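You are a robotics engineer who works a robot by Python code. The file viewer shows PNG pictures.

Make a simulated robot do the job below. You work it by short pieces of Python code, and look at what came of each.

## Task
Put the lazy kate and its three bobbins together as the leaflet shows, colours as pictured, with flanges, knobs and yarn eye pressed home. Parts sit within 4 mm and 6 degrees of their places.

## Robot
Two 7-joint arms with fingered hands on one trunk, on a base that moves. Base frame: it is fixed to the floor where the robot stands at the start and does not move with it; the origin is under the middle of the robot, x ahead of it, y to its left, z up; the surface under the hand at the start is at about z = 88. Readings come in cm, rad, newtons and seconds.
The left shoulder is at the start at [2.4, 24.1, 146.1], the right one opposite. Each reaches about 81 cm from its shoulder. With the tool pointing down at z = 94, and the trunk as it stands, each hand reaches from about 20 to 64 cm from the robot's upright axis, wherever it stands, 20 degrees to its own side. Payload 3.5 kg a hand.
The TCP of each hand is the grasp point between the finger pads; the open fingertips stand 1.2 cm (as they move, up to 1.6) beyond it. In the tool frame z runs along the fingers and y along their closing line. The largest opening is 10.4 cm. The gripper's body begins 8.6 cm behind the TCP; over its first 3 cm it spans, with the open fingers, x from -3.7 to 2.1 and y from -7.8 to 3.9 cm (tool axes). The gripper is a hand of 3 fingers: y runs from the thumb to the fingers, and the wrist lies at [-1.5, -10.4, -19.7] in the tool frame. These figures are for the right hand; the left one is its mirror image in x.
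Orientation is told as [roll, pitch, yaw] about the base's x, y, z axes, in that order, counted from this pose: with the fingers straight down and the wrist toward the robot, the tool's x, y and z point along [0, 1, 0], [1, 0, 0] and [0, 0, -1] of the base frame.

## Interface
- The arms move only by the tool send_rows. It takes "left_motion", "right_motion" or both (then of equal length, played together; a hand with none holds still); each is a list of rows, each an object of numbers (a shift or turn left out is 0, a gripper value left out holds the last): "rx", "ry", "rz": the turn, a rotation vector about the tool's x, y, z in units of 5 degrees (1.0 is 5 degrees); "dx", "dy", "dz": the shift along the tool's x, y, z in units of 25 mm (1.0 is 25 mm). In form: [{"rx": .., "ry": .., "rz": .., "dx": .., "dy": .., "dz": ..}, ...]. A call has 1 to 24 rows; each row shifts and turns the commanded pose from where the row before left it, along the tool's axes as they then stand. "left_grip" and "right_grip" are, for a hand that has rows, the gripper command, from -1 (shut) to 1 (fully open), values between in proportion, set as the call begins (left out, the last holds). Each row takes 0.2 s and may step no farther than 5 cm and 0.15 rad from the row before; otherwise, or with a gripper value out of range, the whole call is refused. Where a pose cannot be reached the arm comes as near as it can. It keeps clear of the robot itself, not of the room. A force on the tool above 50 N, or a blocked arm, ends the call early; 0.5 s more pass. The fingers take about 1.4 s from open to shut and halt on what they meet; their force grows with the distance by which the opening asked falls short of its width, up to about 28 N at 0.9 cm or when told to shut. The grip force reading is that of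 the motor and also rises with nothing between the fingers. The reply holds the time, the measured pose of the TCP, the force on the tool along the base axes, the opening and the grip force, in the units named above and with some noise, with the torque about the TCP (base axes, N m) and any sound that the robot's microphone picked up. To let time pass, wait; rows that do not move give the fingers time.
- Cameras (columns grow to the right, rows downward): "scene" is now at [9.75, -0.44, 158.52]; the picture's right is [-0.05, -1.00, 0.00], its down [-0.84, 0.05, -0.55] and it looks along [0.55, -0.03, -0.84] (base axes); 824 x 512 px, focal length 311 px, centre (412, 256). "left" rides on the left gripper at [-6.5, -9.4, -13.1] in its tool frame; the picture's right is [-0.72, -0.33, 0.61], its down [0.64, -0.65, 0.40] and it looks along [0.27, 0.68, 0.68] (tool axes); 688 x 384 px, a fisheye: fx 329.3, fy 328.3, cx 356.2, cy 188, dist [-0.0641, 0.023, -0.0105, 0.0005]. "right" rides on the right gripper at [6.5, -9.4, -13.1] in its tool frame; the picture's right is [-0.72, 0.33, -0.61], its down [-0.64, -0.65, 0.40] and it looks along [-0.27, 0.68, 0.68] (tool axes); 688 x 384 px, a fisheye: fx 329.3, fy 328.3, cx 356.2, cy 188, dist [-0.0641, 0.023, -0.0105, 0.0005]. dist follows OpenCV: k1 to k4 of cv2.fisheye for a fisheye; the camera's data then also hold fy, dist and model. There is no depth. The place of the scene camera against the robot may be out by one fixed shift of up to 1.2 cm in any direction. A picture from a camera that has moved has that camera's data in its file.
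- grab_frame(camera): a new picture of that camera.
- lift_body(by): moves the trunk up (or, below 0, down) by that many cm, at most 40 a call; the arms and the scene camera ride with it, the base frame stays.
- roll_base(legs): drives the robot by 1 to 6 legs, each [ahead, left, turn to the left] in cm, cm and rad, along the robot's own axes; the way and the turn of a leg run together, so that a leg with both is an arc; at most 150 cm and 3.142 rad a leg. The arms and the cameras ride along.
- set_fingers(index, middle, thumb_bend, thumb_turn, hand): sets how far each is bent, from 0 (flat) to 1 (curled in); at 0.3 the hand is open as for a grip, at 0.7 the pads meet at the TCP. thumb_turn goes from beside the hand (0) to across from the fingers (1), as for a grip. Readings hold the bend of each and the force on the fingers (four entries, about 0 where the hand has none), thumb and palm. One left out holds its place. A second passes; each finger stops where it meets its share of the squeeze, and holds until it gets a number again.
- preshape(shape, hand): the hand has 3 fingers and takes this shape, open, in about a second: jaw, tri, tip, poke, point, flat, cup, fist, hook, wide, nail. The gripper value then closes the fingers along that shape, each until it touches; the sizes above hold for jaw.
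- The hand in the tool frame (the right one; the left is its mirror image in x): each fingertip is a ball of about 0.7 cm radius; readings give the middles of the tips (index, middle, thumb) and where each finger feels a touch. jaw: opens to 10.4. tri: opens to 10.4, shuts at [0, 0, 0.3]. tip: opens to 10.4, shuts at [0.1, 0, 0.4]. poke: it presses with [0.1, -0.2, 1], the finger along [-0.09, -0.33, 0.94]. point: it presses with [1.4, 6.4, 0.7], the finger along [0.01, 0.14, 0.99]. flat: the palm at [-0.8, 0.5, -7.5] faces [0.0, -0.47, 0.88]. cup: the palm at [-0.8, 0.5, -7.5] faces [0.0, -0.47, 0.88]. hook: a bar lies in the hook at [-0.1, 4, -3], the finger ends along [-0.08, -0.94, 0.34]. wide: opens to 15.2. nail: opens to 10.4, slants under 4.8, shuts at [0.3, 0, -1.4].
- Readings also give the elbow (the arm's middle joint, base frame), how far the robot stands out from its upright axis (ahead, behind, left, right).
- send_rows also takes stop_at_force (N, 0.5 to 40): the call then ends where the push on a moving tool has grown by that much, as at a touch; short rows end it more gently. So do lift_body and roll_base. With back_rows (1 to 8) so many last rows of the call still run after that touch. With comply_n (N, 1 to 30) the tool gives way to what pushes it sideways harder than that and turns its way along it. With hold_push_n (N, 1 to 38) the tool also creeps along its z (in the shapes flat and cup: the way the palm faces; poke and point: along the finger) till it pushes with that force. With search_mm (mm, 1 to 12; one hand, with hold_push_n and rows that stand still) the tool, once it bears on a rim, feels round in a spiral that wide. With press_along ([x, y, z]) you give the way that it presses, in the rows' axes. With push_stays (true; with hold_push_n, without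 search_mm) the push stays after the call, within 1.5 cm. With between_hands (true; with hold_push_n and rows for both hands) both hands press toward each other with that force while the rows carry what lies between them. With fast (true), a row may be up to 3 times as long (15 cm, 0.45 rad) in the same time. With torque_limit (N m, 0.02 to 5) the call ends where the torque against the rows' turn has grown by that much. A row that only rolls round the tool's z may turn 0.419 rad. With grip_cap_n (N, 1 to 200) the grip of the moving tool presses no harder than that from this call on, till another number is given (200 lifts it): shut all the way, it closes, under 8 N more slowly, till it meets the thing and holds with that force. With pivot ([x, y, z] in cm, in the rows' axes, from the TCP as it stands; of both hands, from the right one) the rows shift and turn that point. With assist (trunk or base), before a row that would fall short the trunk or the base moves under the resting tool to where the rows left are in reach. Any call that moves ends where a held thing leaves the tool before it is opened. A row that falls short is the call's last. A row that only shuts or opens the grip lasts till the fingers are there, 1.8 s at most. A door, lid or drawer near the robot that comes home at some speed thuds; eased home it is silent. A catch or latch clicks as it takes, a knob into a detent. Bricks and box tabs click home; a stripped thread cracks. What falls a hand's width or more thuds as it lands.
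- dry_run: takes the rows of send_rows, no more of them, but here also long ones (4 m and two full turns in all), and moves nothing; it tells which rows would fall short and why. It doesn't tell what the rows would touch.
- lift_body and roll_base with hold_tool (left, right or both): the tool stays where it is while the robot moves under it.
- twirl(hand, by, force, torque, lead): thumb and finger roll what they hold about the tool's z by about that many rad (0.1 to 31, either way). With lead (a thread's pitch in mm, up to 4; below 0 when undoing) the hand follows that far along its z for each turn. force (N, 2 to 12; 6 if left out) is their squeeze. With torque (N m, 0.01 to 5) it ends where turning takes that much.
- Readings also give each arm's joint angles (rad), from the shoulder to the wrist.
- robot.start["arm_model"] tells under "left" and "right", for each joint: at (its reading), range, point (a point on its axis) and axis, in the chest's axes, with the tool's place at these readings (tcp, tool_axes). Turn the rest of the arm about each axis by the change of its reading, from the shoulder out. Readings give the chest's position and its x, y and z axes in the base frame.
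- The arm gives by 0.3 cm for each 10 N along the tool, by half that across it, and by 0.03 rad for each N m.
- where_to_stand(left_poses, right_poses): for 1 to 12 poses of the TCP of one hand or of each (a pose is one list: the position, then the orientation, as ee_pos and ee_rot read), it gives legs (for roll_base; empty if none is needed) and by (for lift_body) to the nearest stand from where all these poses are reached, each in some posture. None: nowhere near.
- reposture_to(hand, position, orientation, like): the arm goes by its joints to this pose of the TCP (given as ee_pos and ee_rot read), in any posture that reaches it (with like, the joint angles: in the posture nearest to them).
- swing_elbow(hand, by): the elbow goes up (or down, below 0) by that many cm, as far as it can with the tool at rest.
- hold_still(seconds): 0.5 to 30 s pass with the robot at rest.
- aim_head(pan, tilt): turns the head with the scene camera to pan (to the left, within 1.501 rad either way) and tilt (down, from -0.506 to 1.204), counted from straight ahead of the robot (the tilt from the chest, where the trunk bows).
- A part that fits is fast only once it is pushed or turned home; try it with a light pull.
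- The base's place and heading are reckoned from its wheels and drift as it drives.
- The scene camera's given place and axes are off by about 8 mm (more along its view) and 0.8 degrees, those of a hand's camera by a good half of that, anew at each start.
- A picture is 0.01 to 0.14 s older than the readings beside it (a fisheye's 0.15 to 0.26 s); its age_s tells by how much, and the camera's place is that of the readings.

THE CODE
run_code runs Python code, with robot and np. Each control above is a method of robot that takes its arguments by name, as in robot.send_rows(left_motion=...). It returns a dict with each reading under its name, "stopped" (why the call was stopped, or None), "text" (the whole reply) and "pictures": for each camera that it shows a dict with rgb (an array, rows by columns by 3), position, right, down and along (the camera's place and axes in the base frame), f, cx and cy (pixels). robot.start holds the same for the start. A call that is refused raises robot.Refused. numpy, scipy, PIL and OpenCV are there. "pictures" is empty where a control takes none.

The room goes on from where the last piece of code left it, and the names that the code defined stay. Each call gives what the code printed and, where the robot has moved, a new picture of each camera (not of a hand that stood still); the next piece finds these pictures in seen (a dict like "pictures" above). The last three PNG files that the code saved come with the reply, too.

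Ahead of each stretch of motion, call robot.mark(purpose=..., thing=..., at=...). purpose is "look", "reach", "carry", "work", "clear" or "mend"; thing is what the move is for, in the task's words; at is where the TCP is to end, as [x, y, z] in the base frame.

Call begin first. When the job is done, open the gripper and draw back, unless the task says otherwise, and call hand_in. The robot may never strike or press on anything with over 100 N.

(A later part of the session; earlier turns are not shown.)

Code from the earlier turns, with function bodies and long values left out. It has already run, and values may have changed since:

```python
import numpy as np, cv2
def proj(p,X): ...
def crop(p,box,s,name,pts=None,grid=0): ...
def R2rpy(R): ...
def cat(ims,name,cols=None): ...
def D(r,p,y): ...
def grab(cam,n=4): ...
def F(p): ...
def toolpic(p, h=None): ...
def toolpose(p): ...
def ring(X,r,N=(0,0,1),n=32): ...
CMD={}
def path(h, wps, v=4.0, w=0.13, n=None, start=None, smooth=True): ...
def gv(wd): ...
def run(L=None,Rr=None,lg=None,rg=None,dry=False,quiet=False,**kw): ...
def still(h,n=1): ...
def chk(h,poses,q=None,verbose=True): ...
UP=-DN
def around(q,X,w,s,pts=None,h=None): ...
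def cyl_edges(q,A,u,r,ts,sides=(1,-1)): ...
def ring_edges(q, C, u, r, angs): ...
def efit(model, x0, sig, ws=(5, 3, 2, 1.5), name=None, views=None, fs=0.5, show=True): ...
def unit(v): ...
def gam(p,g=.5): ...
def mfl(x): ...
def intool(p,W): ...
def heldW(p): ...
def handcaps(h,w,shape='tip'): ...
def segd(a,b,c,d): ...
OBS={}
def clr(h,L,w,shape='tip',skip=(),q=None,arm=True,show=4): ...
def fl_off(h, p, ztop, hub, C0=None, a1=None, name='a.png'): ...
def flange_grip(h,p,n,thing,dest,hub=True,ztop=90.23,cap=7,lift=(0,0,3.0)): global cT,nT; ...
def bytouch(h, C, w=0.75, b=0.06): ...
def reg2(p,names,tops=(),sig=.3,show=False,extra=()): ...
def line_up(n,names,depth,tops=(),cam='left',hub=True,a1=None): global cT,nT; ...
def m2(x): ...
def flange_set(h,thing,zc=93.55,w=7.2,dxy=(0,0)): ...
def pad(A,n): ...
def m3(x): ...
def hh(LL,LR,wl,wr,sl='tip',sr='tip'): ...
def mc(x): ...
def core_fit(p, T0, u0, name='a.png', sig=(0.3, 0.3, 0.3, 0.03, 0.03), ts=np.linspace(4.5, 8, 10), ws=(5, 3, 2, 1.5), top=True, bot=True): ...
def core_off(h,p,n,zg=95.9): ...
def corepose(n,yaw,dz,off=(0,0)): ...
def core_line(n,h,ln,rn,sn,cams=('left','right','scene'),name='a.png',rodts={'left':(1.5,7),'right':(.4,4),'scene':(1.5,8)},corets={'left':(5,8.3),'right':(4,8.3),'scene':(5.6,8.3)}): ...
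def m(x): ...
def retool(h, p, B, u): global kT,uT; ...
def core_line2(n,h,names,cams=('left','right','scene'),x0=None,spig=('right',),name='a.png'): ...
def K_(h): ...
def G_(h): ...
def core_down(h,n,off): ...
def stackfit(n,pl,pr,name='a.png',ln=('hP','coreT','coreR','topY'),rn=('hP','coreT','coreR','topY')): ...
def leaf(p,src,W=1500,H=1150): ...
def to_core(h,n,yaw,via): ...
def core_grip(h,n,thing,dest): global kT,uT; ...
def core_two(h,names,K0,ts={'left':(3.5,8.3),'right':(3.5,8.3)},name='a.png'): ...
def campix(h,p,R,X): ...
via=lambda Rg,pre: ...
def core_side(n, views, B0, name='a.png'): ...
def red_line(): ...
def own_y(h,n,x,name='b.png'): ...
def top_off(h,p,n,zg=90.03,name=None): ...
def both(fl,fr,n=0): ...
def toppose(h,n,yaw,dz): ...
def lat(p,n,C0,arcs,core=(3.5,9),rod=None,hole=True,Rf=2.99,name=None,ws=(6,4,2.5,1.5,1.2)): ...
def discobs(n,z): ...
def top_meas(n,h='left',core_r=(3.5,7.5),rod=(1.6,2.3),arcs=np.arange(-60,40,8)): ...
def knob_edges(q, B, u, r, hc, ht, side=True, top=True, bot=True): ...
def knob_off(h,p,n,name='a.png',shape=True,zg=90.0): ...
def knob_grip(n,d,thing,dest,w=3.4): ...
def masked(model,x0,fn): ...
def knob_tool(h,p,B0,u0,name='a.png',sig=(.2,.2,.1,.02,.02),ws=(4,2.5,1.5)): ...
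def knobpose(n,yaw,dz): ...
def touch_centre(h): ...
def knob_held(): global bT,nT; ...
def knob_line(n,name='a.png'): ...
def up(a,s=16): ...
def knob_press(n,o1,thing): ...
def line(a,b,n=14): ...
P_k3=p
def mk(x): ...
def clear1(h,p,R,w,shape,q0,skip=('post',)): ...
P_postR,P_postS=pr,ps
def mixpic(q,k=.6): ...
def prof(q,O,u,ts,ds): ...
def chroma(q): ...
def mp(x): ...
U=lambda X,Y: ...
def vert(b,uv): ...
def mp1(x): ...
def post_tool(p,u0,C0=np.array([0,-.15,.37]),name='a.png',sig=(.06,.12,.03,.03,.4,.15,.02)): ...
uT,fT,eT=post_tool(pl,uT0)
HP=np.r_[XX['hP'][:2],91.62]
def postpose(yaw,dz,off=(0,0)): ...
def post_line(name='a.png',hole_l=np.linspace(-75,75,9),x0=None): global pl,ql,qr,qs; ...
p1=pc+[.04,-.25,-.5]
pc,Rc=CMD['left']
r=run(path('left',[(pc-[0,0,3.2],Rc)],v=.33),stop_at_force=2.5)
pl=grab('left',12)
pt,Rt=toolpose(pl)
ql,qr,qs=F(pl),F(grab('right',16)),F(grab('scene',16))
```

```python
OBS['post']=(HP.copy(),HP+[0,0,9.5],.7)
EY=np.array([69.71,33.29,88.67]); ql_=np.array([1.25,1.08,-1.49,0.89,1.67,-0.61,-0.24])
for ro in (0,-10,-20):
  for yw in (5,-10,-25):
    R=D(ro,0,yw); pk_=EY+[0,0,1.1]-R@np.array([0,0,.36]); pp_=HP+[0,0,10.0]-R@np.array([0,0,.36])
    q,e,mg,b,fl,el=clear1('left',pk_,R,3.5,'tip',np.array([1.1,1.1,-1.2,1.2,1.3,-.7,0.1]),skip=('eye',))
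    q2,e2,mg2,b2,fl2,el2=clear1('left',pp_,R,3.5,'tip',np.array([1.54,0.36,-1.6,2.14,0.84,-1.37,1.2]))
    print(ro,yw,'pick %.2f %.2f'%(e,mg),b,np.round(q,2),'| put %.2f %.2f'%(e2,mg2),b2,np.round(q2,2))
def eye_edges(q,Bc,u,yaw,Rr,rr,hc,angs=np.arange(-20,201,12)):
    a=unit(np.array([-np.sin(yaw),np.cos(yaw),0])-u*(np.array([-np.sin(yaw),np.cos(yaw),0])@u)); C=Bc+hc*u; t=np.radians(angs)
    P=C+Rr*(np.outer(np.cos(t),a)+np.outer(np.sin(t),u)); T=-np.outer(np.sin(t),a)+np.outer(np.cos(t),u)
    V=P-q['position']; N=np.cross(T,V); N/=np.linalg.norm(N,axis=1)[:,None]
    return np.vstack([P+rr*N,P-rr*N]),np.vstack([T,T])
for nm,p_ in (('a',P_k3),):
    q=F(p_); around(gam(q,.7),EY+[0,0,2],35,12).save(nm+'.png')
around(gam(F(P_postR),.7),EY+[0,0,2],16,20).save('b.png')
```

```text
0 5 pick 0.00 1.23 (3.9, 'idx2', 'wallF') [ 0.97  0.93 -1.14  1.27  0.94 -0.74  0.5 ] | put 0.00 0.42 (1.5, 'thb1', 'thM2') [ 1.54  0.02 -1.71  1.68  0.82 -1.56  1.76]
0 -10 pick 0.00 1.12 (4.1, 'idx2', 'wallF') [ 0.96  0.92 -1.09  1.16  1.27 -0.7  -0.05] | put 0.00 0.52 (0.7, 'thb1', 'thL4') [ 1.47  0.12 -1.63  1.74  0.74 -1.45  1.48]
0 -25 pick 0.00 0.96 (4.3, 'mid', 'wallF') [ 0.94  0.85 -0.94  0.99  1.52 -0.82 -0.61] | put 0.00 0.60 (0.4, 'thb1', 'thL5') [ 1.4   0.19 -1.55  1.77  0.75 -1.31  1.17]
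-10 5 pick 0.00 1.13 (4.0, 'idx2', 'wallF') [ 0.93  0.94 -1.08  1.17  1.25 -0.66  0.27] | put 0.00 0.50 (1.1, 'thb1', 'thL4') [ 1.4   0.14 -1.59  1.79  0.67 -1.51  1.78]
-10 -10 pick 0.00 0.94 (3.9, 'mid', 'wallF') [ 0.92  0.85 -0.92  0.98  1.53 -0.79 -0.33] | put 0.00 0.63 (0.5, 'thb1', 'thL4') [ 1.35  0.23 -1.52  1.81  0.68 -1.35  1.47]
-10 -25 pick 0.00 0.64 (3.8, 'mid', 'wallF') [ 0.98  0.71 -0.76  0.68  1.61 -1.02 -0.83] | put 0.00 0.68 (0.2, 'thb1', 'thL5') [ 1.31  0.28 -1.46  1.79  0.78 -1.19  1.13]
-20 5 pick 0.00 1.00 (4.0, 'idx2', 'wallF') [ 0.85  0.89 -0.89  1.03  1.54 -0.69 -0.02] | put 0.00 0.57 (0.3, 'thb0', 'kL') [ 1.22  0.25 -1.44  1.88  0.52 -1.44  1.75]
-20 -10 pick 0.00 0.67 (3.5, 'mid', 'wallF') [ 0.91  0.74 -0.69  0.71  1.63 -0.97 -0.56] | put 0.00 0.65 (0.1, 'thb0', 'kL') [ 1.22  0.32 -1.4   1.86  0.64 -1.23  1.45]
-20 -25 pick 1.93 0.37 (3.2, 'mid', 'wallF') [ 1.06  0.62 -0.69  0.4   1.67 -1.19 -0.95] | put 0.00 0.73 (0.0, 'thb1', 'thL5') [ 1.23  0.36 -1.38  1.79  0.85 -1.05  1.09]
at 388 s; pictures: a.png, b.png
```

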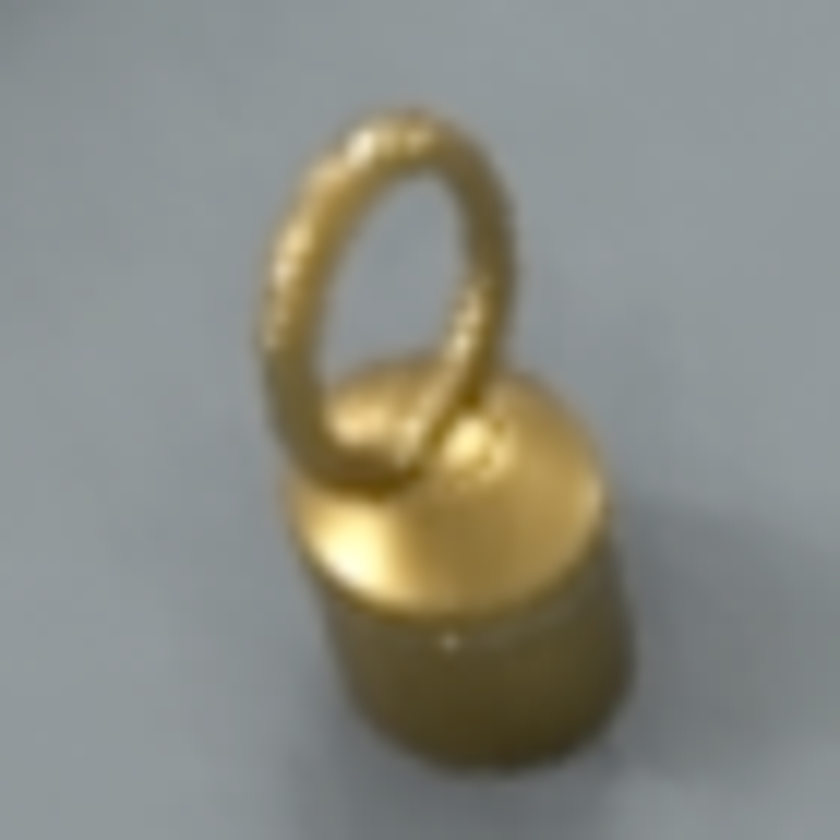

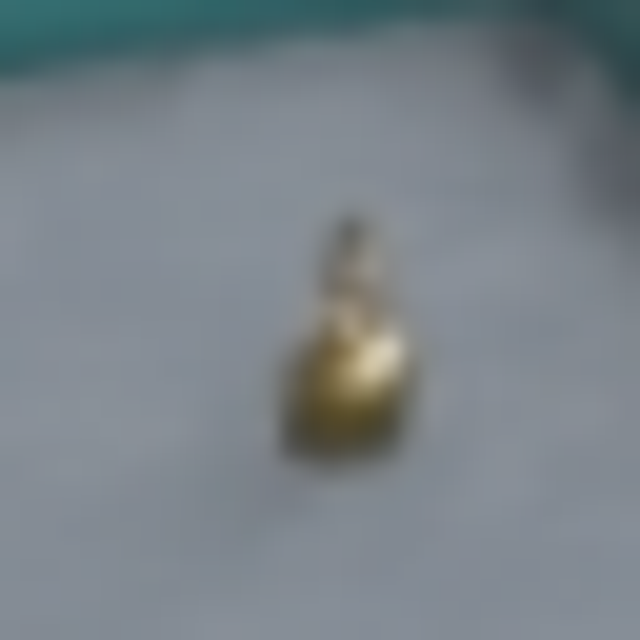

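```python
def brass(q):
    I=q['rgb'].astype(float); c=(.5*I[...,0]+.5*I[...,1]-I[...,2])/(I.sum(2)+60); o={k:v for k,v in q.items() if k!='_c'}; o['rgb']=np.repeat(np.clip(70+900*c,0,255)[...,None],3,2).astype('uint8'); return o
q=F(P_k3); qb=brass(q)
def me(x):
    B=np.r_[x[0],x[1],88.67]
    return [(qb,*eye_edges(qb,B,UP,x[2],x[3],x[4],x[5],angs=AN)),(qb,*ring_edges(qb,B,UP,x[6],np.linspace(-80,80,11))),(qb,*cyl_edges(qb,B,UP,x[6],np.linspace(.2,1.2,5)))]
AN=np.arange(15,200,14)
for y0 in (0.08,.25):
    x=efit(me,np.array([69.65,33.2,y0,.82,.15,2.75,.9]),[.4,.4,.3,.1,.04,.3,.1],ws=(5,3,2,1.5),name='a.png'); print(np.degrees(x[2]))
xe=x
pp=np.vstack([proj(q,P_) for _,P_,T_ in me(x)]+[proj(q,ring(np.r_[x[:2],88.67+hb],x[6])) for hb in (1.4,)]); around(gam(q,.7),EY+[0,0,2],35,12,pts=pp).save('b.png')
```

```text
fit [69.929 33.098  0.179  0.801  0.001  2.442  0.858] sd [0.022 0.018 0.034 0.046 0.007 0.066 0.016] med px 0.17 n 56
10.243332677491205
fit [69.929 33.1    0.115  0.902  0.102  2.486  0.856] sd [0.023 0.018 0.038 0.049 0.009 0.069 0.016] med px 0.13 n 55
6.609314511615496
at 388 s; pictures: a.png, b.png
```

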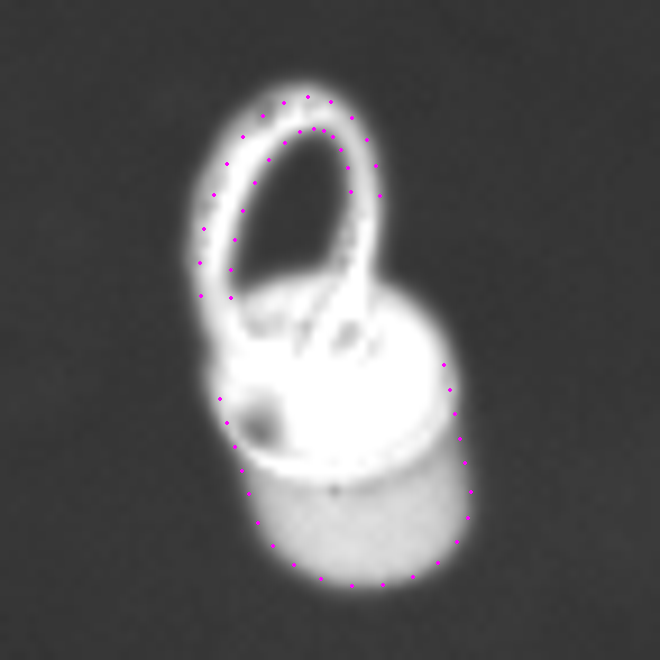

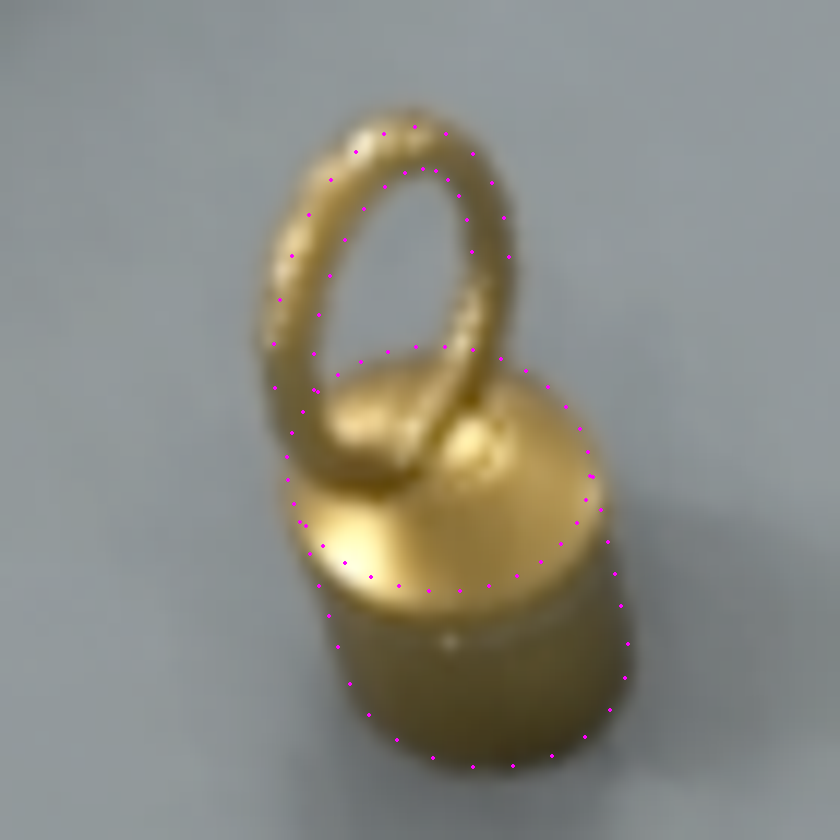

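```python
h='left'; pc,Rc=CMD[h]; zt=Rc[:,2]
EY=np.array([69.82,33.2,88.67]); Re=D(0,0,4.0); pe=EY+[0,0,1.33]-Re@np.array([.02,-.05,0]); pre=pe+[0,0,4.4]
W=[(pc-3.0*zt+[0,0,.2],Rc),(pc-6.5*zt+[0,0,2.0],D(-80,0,-31)),(np.array([66,5,102.5]),D(-50,0,-17)),(np.array([69,23,100.5]),D(-14,0,-1)),(pre+[0,-1.2,1.5],Re),(pre,Re)]
L=still(h,2)+path(h,W,v=3.6,w=.125); print(len(L))
OBS['rests']=(np.array([66,7,89.6]),np.array([75,7.6,89.6]),1.0); OBS['rests2']=(np.array([65.5,16,89.6]),np.array([75,16.6,89.6]),1.0)
OBS['eye']=(EY+[0,0,.5],EY+[0,0,2.7],1.0)
clr(h,L[2:],3.2,'tip',show=7)
chk(h,L); r=run(L,dry=True)
```

```text
19
left 17 [((1.3, 'thb2', 0), 'post'), ((1.6, 'thb2', 16), 'eye'), ((2.3, 'wrist', 0), 'rests'), ((4.0, 'thb1', 0), 'cL'), ((4.3, 'forearm', 0), 'rests2'), ((4.8, 'thb1', 0), 'rodhL'), ((4.9, 'thb1', 0), 'bhL0')]
[ 59.1 -14.4  97.1] [-87.   1. -34.] err 0.00 mg 0.45 [ 0.67  0.04 -0.53  0.83  1.93 -1.2  -0.23] elbow [ 36.  15. 105.]
[ 59.1 -14.4  97.1] [-87.   1. -34.] err 0.00 mg 0.42 [ 0.66  0.02 -0.47  0.83  1.86 -1.22 -0.22] elbow [ 36.  15. 105.]
[ 60.2 -12.8  97.3] [-87.   1. -34.] err 0.00 mg 0.42 [ 0.69  0.02 -0.42  0.76  1.85 -1.28 -0.24] elbow [ 37.  15. 106.]
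[ 62.  -10.2  98.6] [-83.   0. -32.] err 0.00 mg 0.48 [ 0.71  0.08 -0.41  0.84  1.81 -1.27 -0.19] elbow [ 37.  17. 106.]
[ 63.2  -7.6 100. ] [-77.   0. -30.] err 0.00 mg 0.57 [ 0.7   0.17 -0.42  1.01  1.75 -1.21 -0.08] elbow [ 36.  19. 106.]
[ 64.1  -4.8 100.9] [-71.   1. -27.] err 0.00 mg 0.67 [ 0.69  0.27 -0.44  1.16  1.69 -1.17  0.02] elbow [ 36.  22. 106.]
[ 64.7  -1.9 101.7] [-64.   1. -24.] err 0.00 mg 0.76 [ 0.69  0.36 -0.46  1.27  1.63 -1.14  0.1 ] elbow [ 35.  25. 107.]
[ 65.3   1.1 102.2] [-58.   1. -21.] err 0.00 mg 0.85 [ 0.7   0.45 -0.47  1.37  1.57 -1.11  0.17] elbow [ 35.  27. 108.]
[ 65.8   4.2 102.5] [-52.   0. -18.] err 0.00 mg 0.92 [ 0.71  0.54 -0.49  1.44  1.51 -1.08  0.22] elbow [ 34.  30. 109.]
[ 66.4   7.2 102.5] [-45.   1. -15.] err 0.00 mg 0.94 [ 0.73  0.62 -0.53  1.49  1.45 -1.07  0.27] elbow [ 34.  32. 110.]
[ 67.   10.4 102.3] [-39.   1. -12.] err 0.00 mg 0.95 [ 0.77  0.69 -0.57  1.52  1.39 -1.06  0.32] elbow [ 33.  34. 112.]
[ 67.6  13.6 102. ] [-33.   1.  -9.] err 0.00 mg 0.96 [ 0.8   0.76 -0.62  1.54  1.32 -1.05  0.36] elbow [ 33.  35. 113.]
[ 68.1  16.8 101.6] [-26.   1.  -6.] err 0.00 mg 0.97 [ 0.84  0.82 -0.68  1.55  1.25 -1.04  0.4 ] elbow [ 33.  36. 115.]
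[ 68.6  19.9 101.1] [-20.   1.  -4.] err 0.00 mg 0.96 [ 0.87  0.87 -0.74  1.56  1.17 -1.03  0.44] elbow [ 32.  37. 116.]
[ 69.   23.1 100.5] [-14.   0.  -1.] err 0.00 mg 0.96 [ 0.9   0.91 -0.79  1.56  1.08 -1.02  0.48] elbow [ 32.  38. 117.]
[69.4 26.3 99.4] [-9.  0.  1.] err 0.00 mg 1.00 [ 0.92  0.93 -0.83  1.51  1.03 -1.01  0.46] elbow [ 32.  38. 117.]
[69.7 29.5 97.7] [-4.  0.  2.] err 0.00 mg 1.02 [ 0.93  0.94 -0.87  1.45  0.97 -0.98  0.45] elbow [ 32.  38. 117.]
[69.9 32.2 95.7] [0. 0. 4.] err 0.00 mg 1.06 [ 0.92  0.94 -0.9   1.4   0.9  -0.95  0.44] elbow [ 32.  38. 117.]
[69.9 33.2 94.4] [0. 0. 4.] err 0.00 mg 1.10 [ 0.9   0.93 -0.91  1.35  0.92 -0.91  0.41] elbow [ 32.  38. 117.]
dry 19 every row is in reach
left fingertips at the last pose, as now bent (base frame): [[70.3, 33.2, 94.0], [69.2, 34.0, 100.3], [68.3, 33.2, 94.2]]
at 388 s; pictures: scene
```

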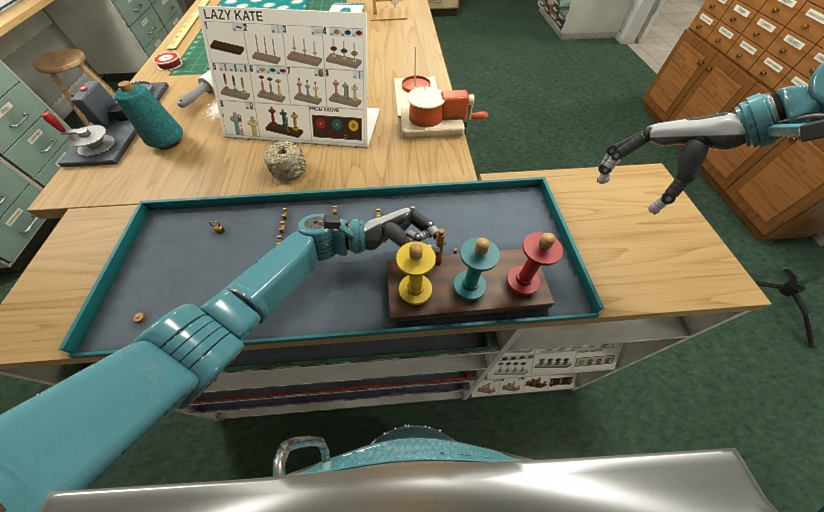

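```python
robot.mark(purpose='clear',thing='wooden post',at=list(L[3][0]))
r=run(L[:4],lg=gv(3.4),quiet=True); print(r['stopped'],r.get('left_touch'),r['left_gripper_width'])
if not r['stopped']:
    robot.mark(purpose='reach',thing='yarn eye',at=list(pe))
    r=run(L[4:]+[L[-1]]*4,quiet=True); print(r['stopped'],r['left_ee_pos'],r['left_elbow'],r['left_joint angles'],r['left_wrist_force'])
    pl=grab('left',14); P_eye1=pl; q=F(pl)
    around(gam(q,.7),EY+[0,0,2],45,9).save('a.png')
    around(gam(F(grab('right',14)),.7),HP+[0,0,6],40,7,h=60).save('b.png')
```

```text
None None 3.53
None [69.46, 33.44, 94.38] [31.96, 39.11, 119.18] [1.031, 0.991, -1.14, 1.358, 0.991, -0.815, 0.485] [-0.1, 0.7, 0.2]
at 394 s; pictures: scene, left, a.png, b.png
```

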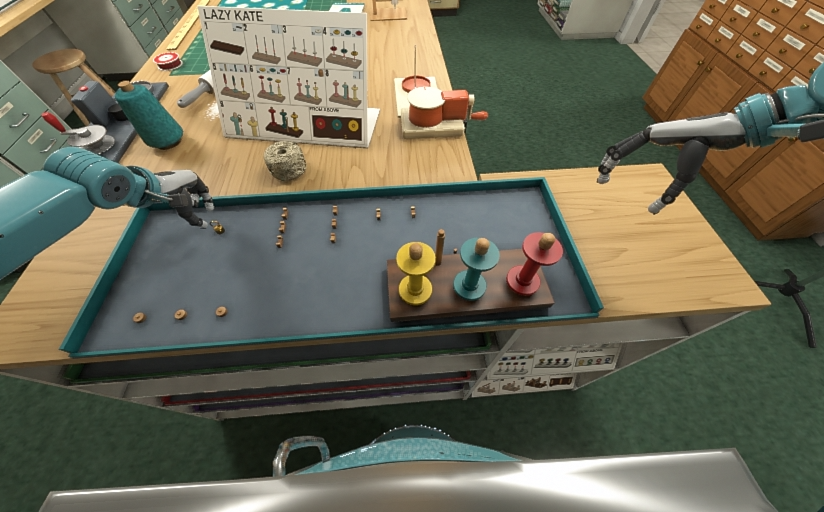

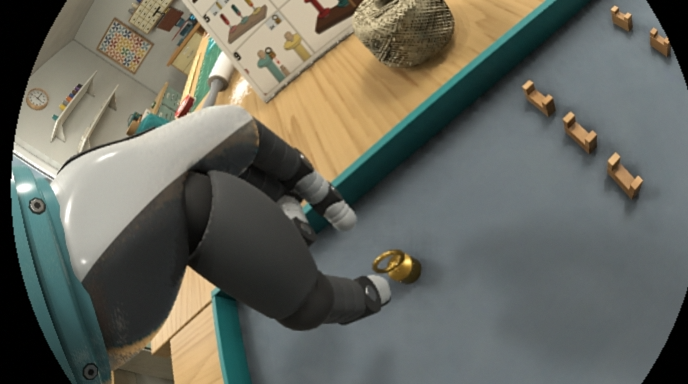

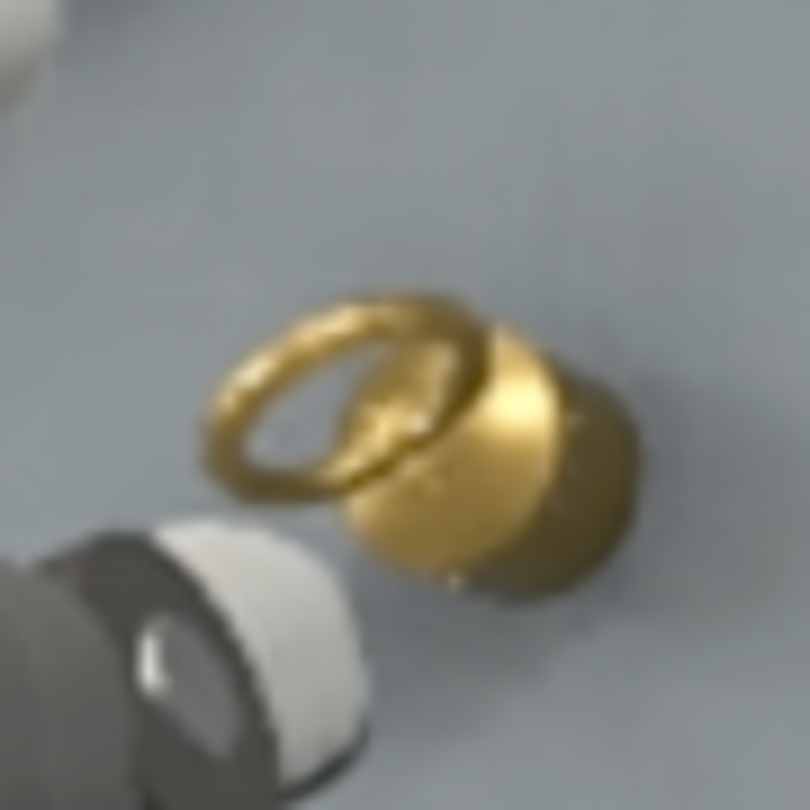

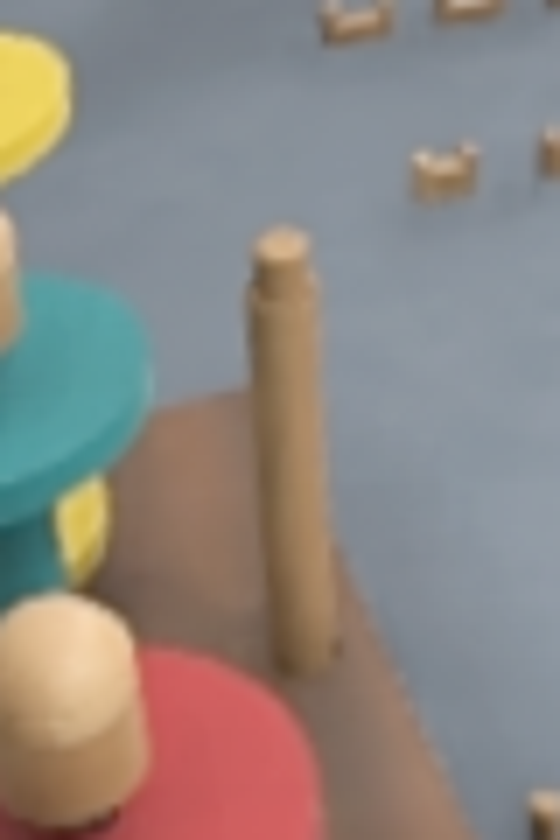

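```python
def brass(q,k=560):
    I=q['rgb'].astype(float); c=(.5*I[...,0]+.5*I[...,1]-I[...,2])/(I.sum(2)+40); o={k_:v for k_,v in q.items() if k_!='_c'}; o['rgb']=np.repeat(np.clip(50+k*np.minimum(c,.17)*1.8,0,255)[...,None],3,2).astype('uint8'); return o
qb=brass(F(P_eye1)); qa=brass(F(P_k3))
def me(x):
    B=np.r_[x[0],x[1],88.67]; B2=B+[x[7],x[8],0]
    return [(qb,*eye_edges(qb,B,UP,x[2],x[3],x[4],x[5],angs=np.arange(-20,100,12))),(qb,*ring_edges(qb,B,UP,x[6],np.linspace(-80,80,11))),(qb,*cyl_edges(qb,B,UP,x[6],np.linspace(.2,1.2,5))),
            (qa,*eye_edges(qa,B2,UP,x[2],x[3],x[4],x[5],angs=np.arange(15,170,14))),(qa,*ring_edges(qa,B2,UP,x[6],np.linspace(-80,80,11))),(qa,*cyl_edges(qa,B2,UP,x[6],np.linspace(.2,1.2,5)))]
x=efit(me,np.array([69.7,33.25,.07,.9,.15,2.55,.87,.2,-.15]),[.4,.4,.3,.1,.02,.3,.1,.3,.3],ws=(4,2.5,1.5,1.2),name='a.png'); print(np.degrees(x[2])); xe=x
q=F(P_eye1); pp=np.vstack([proj(q,P_) for _,P_,T_ in me(x)[:3]]+[proj(q,ring(np.r_[x[:2],88.67+hb],x[6])) for hb in (1.25,)]); around(gam(q,.7),EY+[0,0,1.5],35,12,pts=pp).save('b.png')
pt,Rt=toolpose(P_eye1); print(pt,R2rpy(Rt)*57.3)
```

```text
fit [69.795 33.367  0.088  0.858  0.146  2.582  0.857  0.145 -0.266] sd [0.019 0.018 0.022 0.024 0.007 0.041 0.013 0.017 0.028] med px 0.19 n 92
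5.041385472561061
[69.572 33.479 94.409] [-0.294 -0.132  4.163]
at 394 s; pictures: a.png, b.png
```

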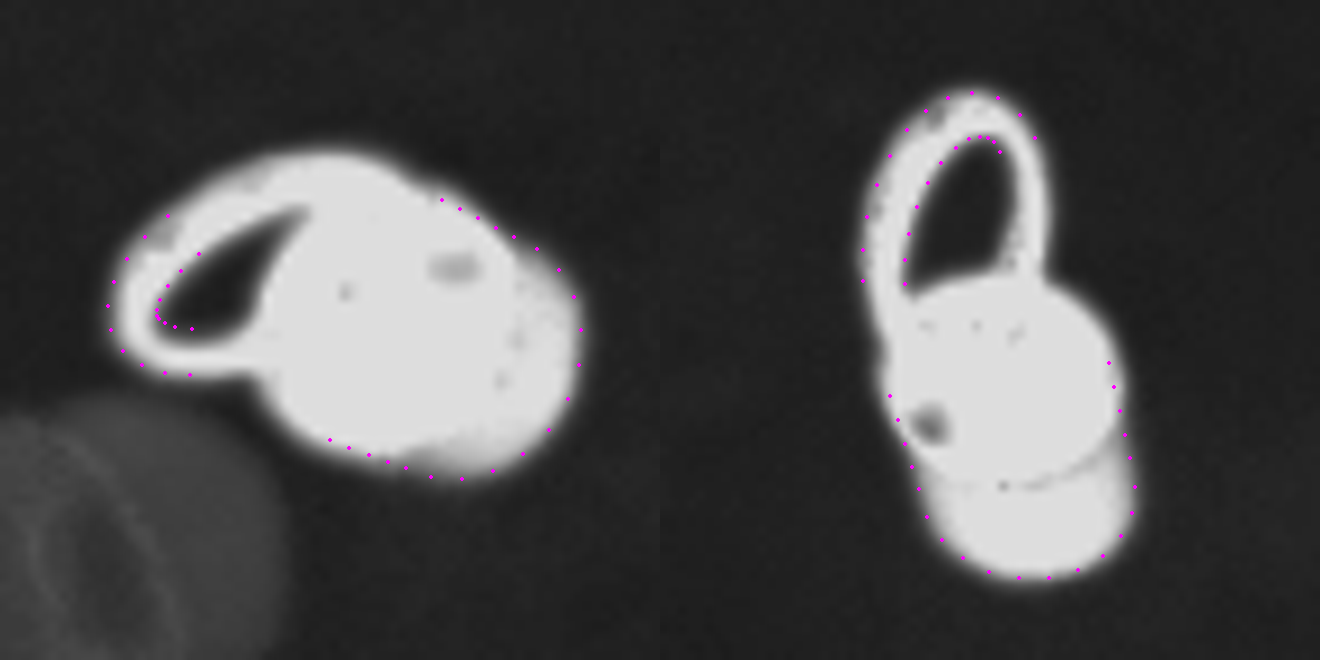

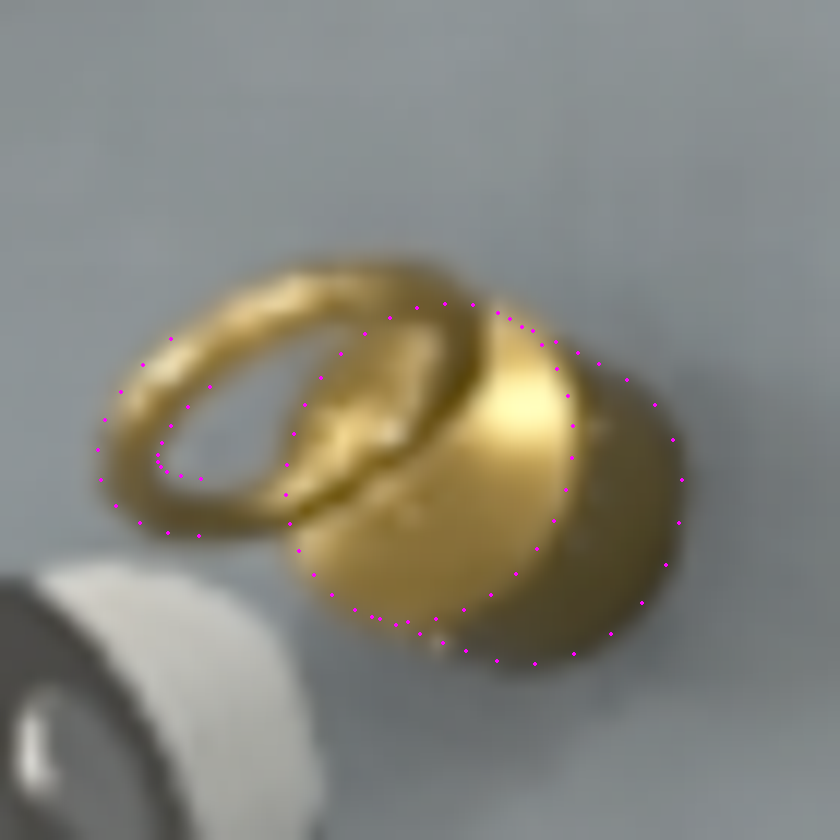

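```python
ES=dict(Rr=.86,rr=.145,hc=2.58,rb=.87)
def eye_off(p,B0,zg=89.98,name='a.png'):
    qb=brass(F(p))
    def m(x):
        B=np.r_[x[0],x[1],88.67]
        return [(qb,*eye_edges(qb,B,UP,x[2],ES['Rr'],ES['rr'],ES['hc'],angs=np.arange(40,150,12))),(qb,*ring_edges(qb,B,UP,x[3],np.linspace(-80,80,11))),(qb,*cyl_edges(qb,B,UP,x[3],np.linspace(.2,1.2,5)))]
    x=efit(m,np.r_[B0[:2],.088,ES['rb']],[.3,.3,.03,.02],ws=(4,2.5,1.5,1.2),name=name); pt,Rt=toolpose(p)
    d=np.r_[x[:2],zg]-(pt+Rt@np.array([0,-.1,0])); print('eye offset',d,'yaw',np.degrees(x[2])); return d
pc,Rc=CMD['left']; tg=np.r_[pc[:2]+[.15,-.02],89.98]
L=path('left',[(tg+[0,0,2.2],Rc),(tg,Rc)],v=1.1); L+=[L[-1]]*3
r=run(L,lg=gv(3.1),quiet=True); print(r['stopped'],r.get('left_touch'),r['left_ee_pos'],r['left_gripper_width'],r['left_fingertips'],r['left_finger forces'])
p=grab('left',12); P_eye2=p; d=eye_off(p,xe); crop(gam(p,.7),(300,195,410,295),7,'b.png')
```

```text
None None [69.71, 33.19, 89.92] 3.18 [[-0.09, 2.17, 0.42], [0.9, -0.4, -4.7], [0.03, -2.37, 0.25]] [0.0, 0.1, 0.1, 0.0, 0.0, 0.1]
fit [69.82  33.293  0.103  0.861] sd [0.009 0.011 0.027 0.009] med px 0.18 n 43
eye offset [ 0.234  0.149 -0.022] yaw 5.9030095225112085
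at 396 s; pictures: scene, left, a.png, b.png
```

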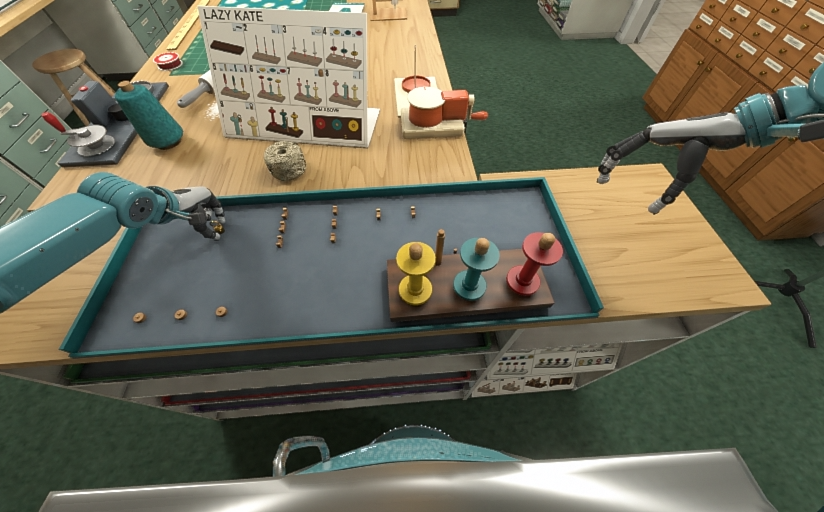

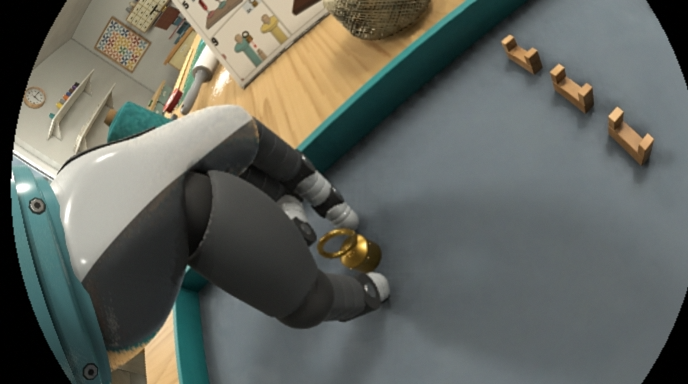

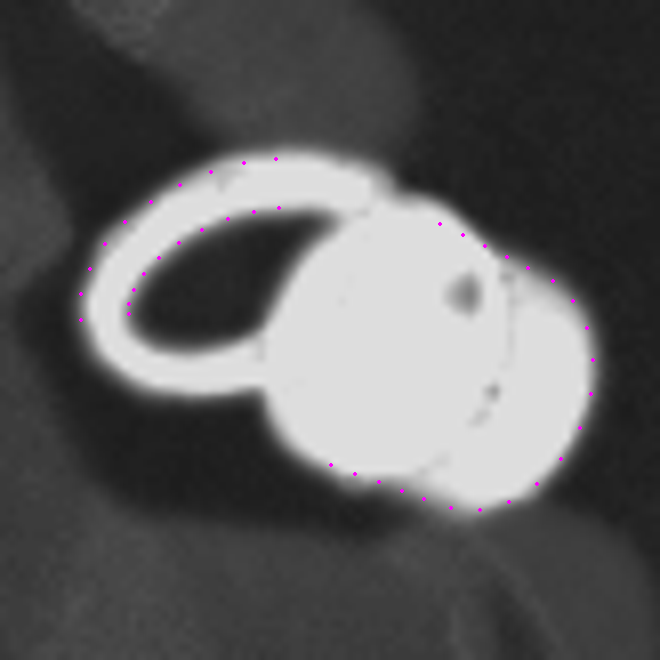

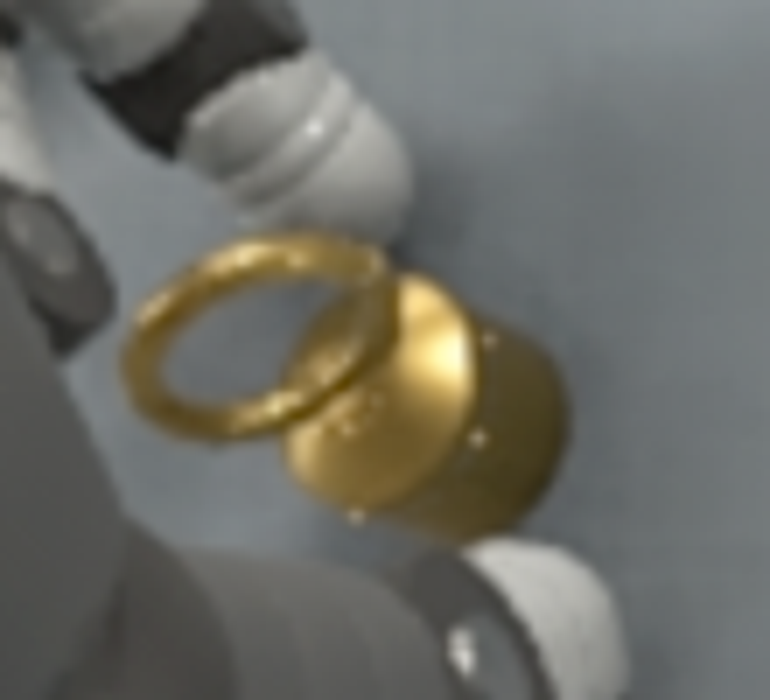

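```python
tg=tg+[.15,.13,0]
r=run([(tg,Rc)]*2,quiet=True); print(r['left_ee_pos'])
r=run(still('left',2),lg=-1,grip_cap_n=6.5); print(r['left_fingertips'])
T_=[t for t in (r.get('left_touch') or []) if t]
if len(T_)>=2 and r['left_finger forces'][4]>3:
    robot.mark(purpose='carry',thing='yarn eye',at=[58.76,-14.6,103.3])
    L=path('left',[(tg+[0,0,3.0],Rc)],v=1.0); r=run(L+[L[-1]]*2,grip_cap_n=10,quiet=True); print(r['left_fingertips'],r.get('left_touch'),r['left_finger forces'],r['left_gripper_width'])
p=grab('left',14); P_eye3=p; crop(gam(p,.7),(300,195,410,295),7,'b.png')
```

```text
[69.85, 33.46, 90.05]
t 397.8 stopped None
 left pos [69.84, 33.42, 90.03] rpy [-0.3 -0.2  4.2] F [0.0, -0.4, 0.2] T [-0.01, -0.03, -0.04] w 1.33 gf 3.2 ff [4.3, 0.0, 0.0, 0.1, 4.3, 0.1]
 left_mean force: [0.18, 0.11, 0.14]
 left_touch: [[-0.17, 0.73, 0.26], None, [-0.2, -1.07, 0.28]]
 right_mean force: [0.01, -0.23, -0.09]
 left joints allow a turn about the tool's z of: [0.873, -1.745]
[[-0.06, 1.22, 0.44], [0.95, -0.27, -5.15], [-0.03, -1.56, 0.3]]
[[-0.06, 1.22, 0.44], [0.86, -0.31, -5.6], [-0.04, -1.47, 0.35]] [[-0.18, 0.74, 0.33], None, [-0.23, -1.04, 0.16]] [3.9, 0.0, 0.1, 0.0, 3.9, 0.0] 1.2
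at 399 s; pictures: scene, left, b.png
```

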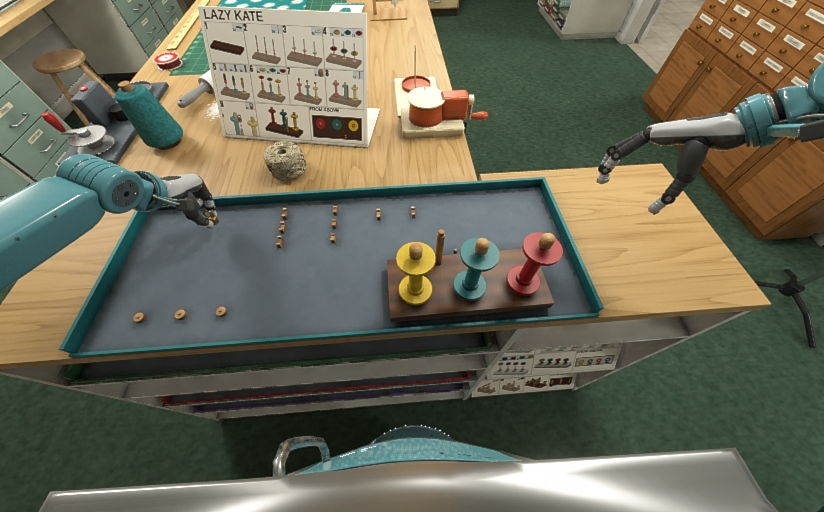

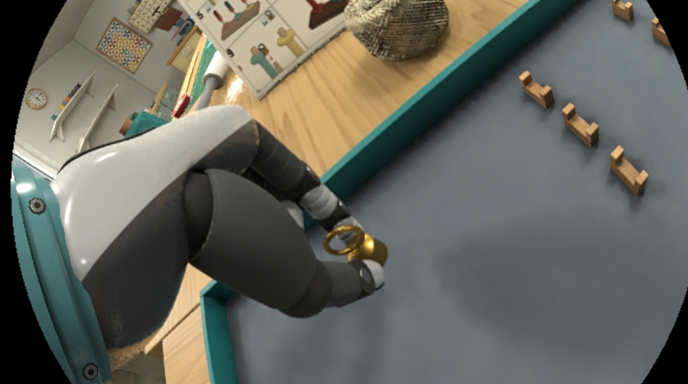

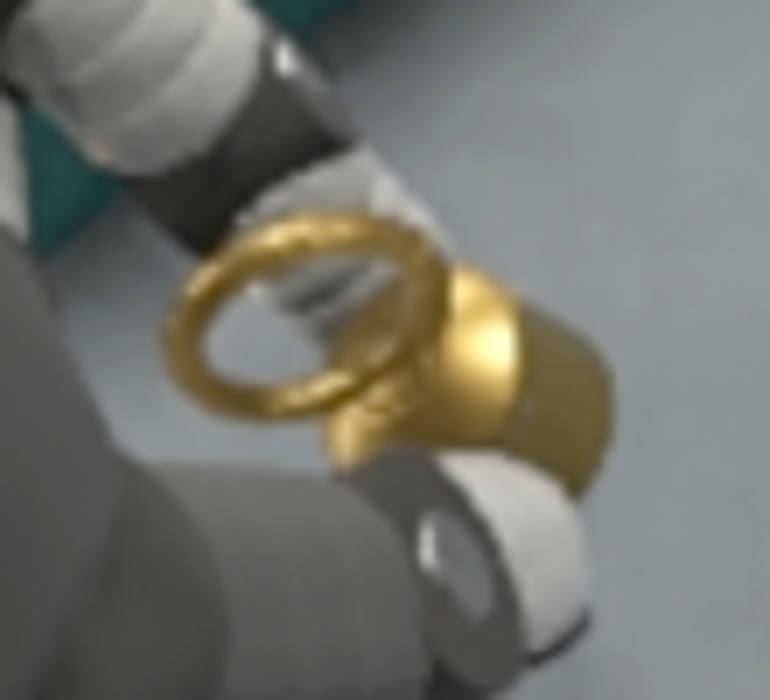

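```python
def eye_geo(q,B,u,a,angs):
    a=unit(a-u*(a@u)); C=B+ES['hc']*u; t=np.radians(angs)
    P=C+ES['Rr']*(np.outer(np.cos(t),a)+np.outer(np.sin(t),u)); T=-np.outer(np.sin(t),a)+np.outer(np.cos(t),u)
    V=P-q['position']; N=np.cross(T,V); N/=np.linalg.norm(N,axis=1)[:,None]
    k=np.sign(np.sum(N*(P-C),1))[:,None]
    return P+ES['rr']*N*k,P-ES['rr']*N*k,T
def eye_tool(p,B0,u0,yaw0,sig=(.25,.1,.2,.12,.12,.2),name='a.png',ws=(4,2.5,1.5,1.2)):
    qt=toolpic(p); qb=brass(qt)
    def geo(x): return x[:3],unit(u0+[x[3],x[4],0]),np.array([np.cos(x[5]),np.sin(x[5]),0])
    def m(x):
        B,u,a=geo(x); o,i,T=eye_geo(qb,B,u,a,np.arange(-30,171,10)); o2,i2,T2=eye_geo(qb,B,u,a,np.arange(-20,121,10))
        return [(qb,np.vstack([o,i2]),np.vstack([T,T2])),(qb,*ring_edges(qb,B,u,ES['rb'],np.linspace(-80,80,13))),(qb,*cyl_edges(qb,B,u,ES['rb'],np.linspace(.15,1.1,6)))]
    x0=np.r_[B0,0,0,yaw0]
    x=efit(masked(m,x0,lambda q,uv:(uv[:,1]<258)|(uv[:,0]>383)),x0,sig,ws=ws,name=name); B,u,a=geo(x)
    pp=np.vstack([proj(qt,P_) for _,P_,T_ in m(x)]+[proj(qt,ring(B+1.2*u,ES['rb'],u))]); crop(gam(qt,.7),(312,215,398,280),11,'b.png',pts=pp)
    print('B',B,'u',u,'ring yaw in tool',np.degrees(x[5])); return B,u,unit(a-u*(a@u))
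Be,ue,ae=eye_tool(P_eye3,np.array([-.42,-.15,1.15]),np.array([0,0,-1.]),0.)
print(eye_tool(P_eye2,np.array([.14,.13,1.33]),np.array([0,0,-1.]),0.,name=None))
Be,ue,ae=eye_tool(P_eye3,Be*[1,0,1]+[0,-.15,0],np.array([0,0,-1.]),0.)
```

```text
fit [-0.239 -0.116  1.234 -0.034  0.036 -0.012] sd [0.048 0.078 0.137 0.015 0.016 0.021] med px 0.21 n 54
B [-0.239 -0.116  1.234] u [-0.034  0.036 -0.999] ring yaw in tool -0.7069079153636502
fit [ 0.161  0.151  1.345 -0.016  0.002 -0.08 ] sd [0.045 0.074 0.114 0.013 0.015 0.021] med px 0.29 n 52
B [0.161 0.151 1.345] u [-0.016  0.002 -1.   ] ring yaw in tool -4.5740104219706526
(array([0.161, 0.151, 1.345]), array([-0.016,  0.002, -1.   ]), array([ 0.997, -0.08 , -0.016]))
fit [-0.22  -0.088  1.287 -0.031  0.042 -0.012] sd [0.051 0.084 0.147 0.016 0.016 0.021] med px 0.23 n 53
B [-0.22  -0.088  1.287] u [-0.031  0.042 -0.999] ring yaw in tool -0.6724047759924014
at 399 s; pictures: a.png, b.png
```

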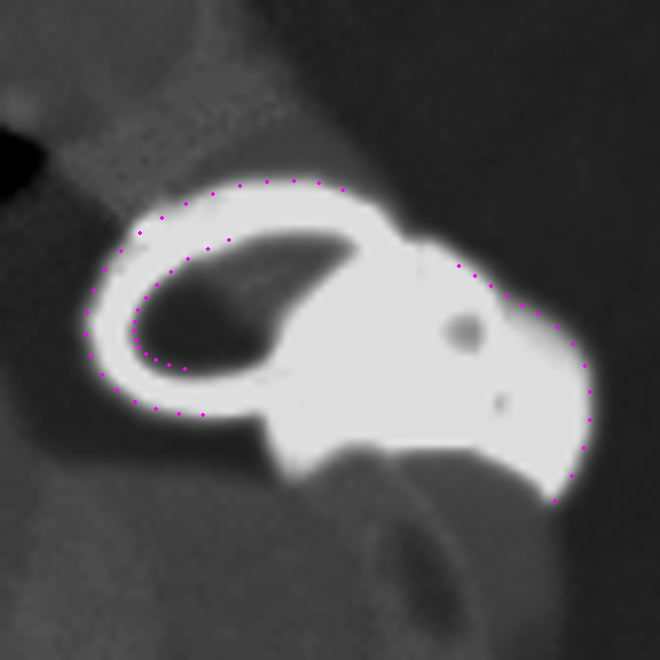

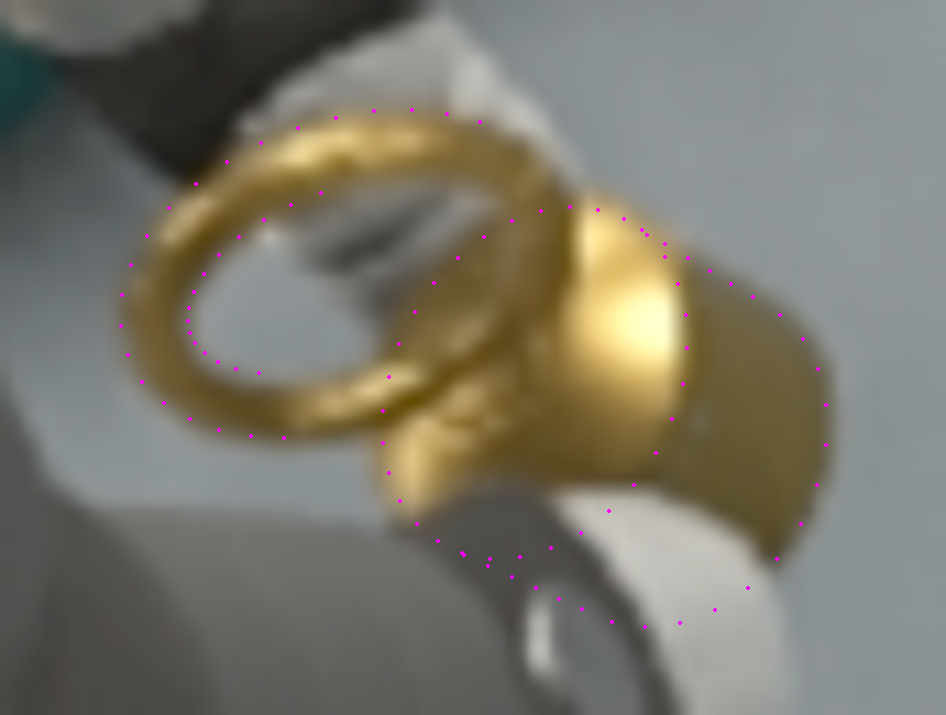

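```python
def sat(q):
    I=q['rgb'].astype(float); c=(.5*I[...,0]+.5*I[...,1]-I[...,2]+4)/(I.sum(2)+40); o={k_:v for k_,v in q.items() if k_!='_c'}; o['rgb']=np.repeat(np.clip(40+1000*np.minimum(c,.19),0,255)[...,None],3,2).astype('uint8'); return o
def eye_geo2(q,B,u,a,angs,Rr,rr,hc):
    a=unit(a-u*(a@u)); C=B+hc*u; t=np.radians(angs)
    P=C+Rr*(np.outer(np.cos(t),a)+np.outer(np.sin(t),u)); T=-np.outer(np.sin(t),a)+np.outer(np.cos(t),u)
    V=P-q['position']; N=np.cross(T,V); N/=np.linalg.norm(N,axis=1)[:,None]; k=np.sign(np.sum(N*(P-C),1))[:,None]
    return P+rr*N*k,P-rr*N*k,T
VS=[(brass(F(P_k3)),np.arange(15,176,12),np.arange(30,150,12)),(brass(F(P_eye1)),np.arange(-30,171,12),np.r_[np.arange(-20,20,12),np.arange(65,115,12)]),(brass(F(P_eye2)),np.arange(-30,171,12),np.r_[np.arange(-30,125,12)])]
def me(x):
    out=[]; a=np.array([-np.sin(x[0]),np.cos(x[0]),0])
    for k,(q,ao,ai) in enumerate(VS):
        B=np.r_[x[5+2*k:7+2*k],88.67]; o,_,T=eye_geo2(q,B,UP,a,ao,*x[1:4]); _,i,T2=eye_geo2(q,B,UP,a,ai,*x[1:4]); e1=ring_edges(q,B,UP,x[4],np.linspace(-80,80,11)); e2=cyl_edges(q,B,UP,x[4],np.linspace(.15,.7,3))
        out.append((q,np.vstack([o,i,e1[0],e2[0]]),np.vstack([T,T2,np.broadcast_to(e1[1],e1[0].shape),np.broadcast_to(e2[1],e2[0].shape)])))
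    return out
x=efit(me,np.array([.09,.88,.15,2.58,.87,69.94,33.1,69.8,33.37,69.82,33.29]),[.2,.1,.03,.3,.1]+[.3]*6,ws=(3,2,1.5,1.2),name='a.png'); print(np.degrees(x[0])); xs=x
```

```text
fit [ 0.13   0.871  0.139  2.574  0.847 69.933 33.113 69.787 33.363 69.814 33.279] sd [0.016 0.015 0.005 0.027 0.009 0.016 0.014 0.014 0.016 0.015 0.014] med px 0.20 n 142
7.441699504725279
at 399 s; pictures: a.png
```

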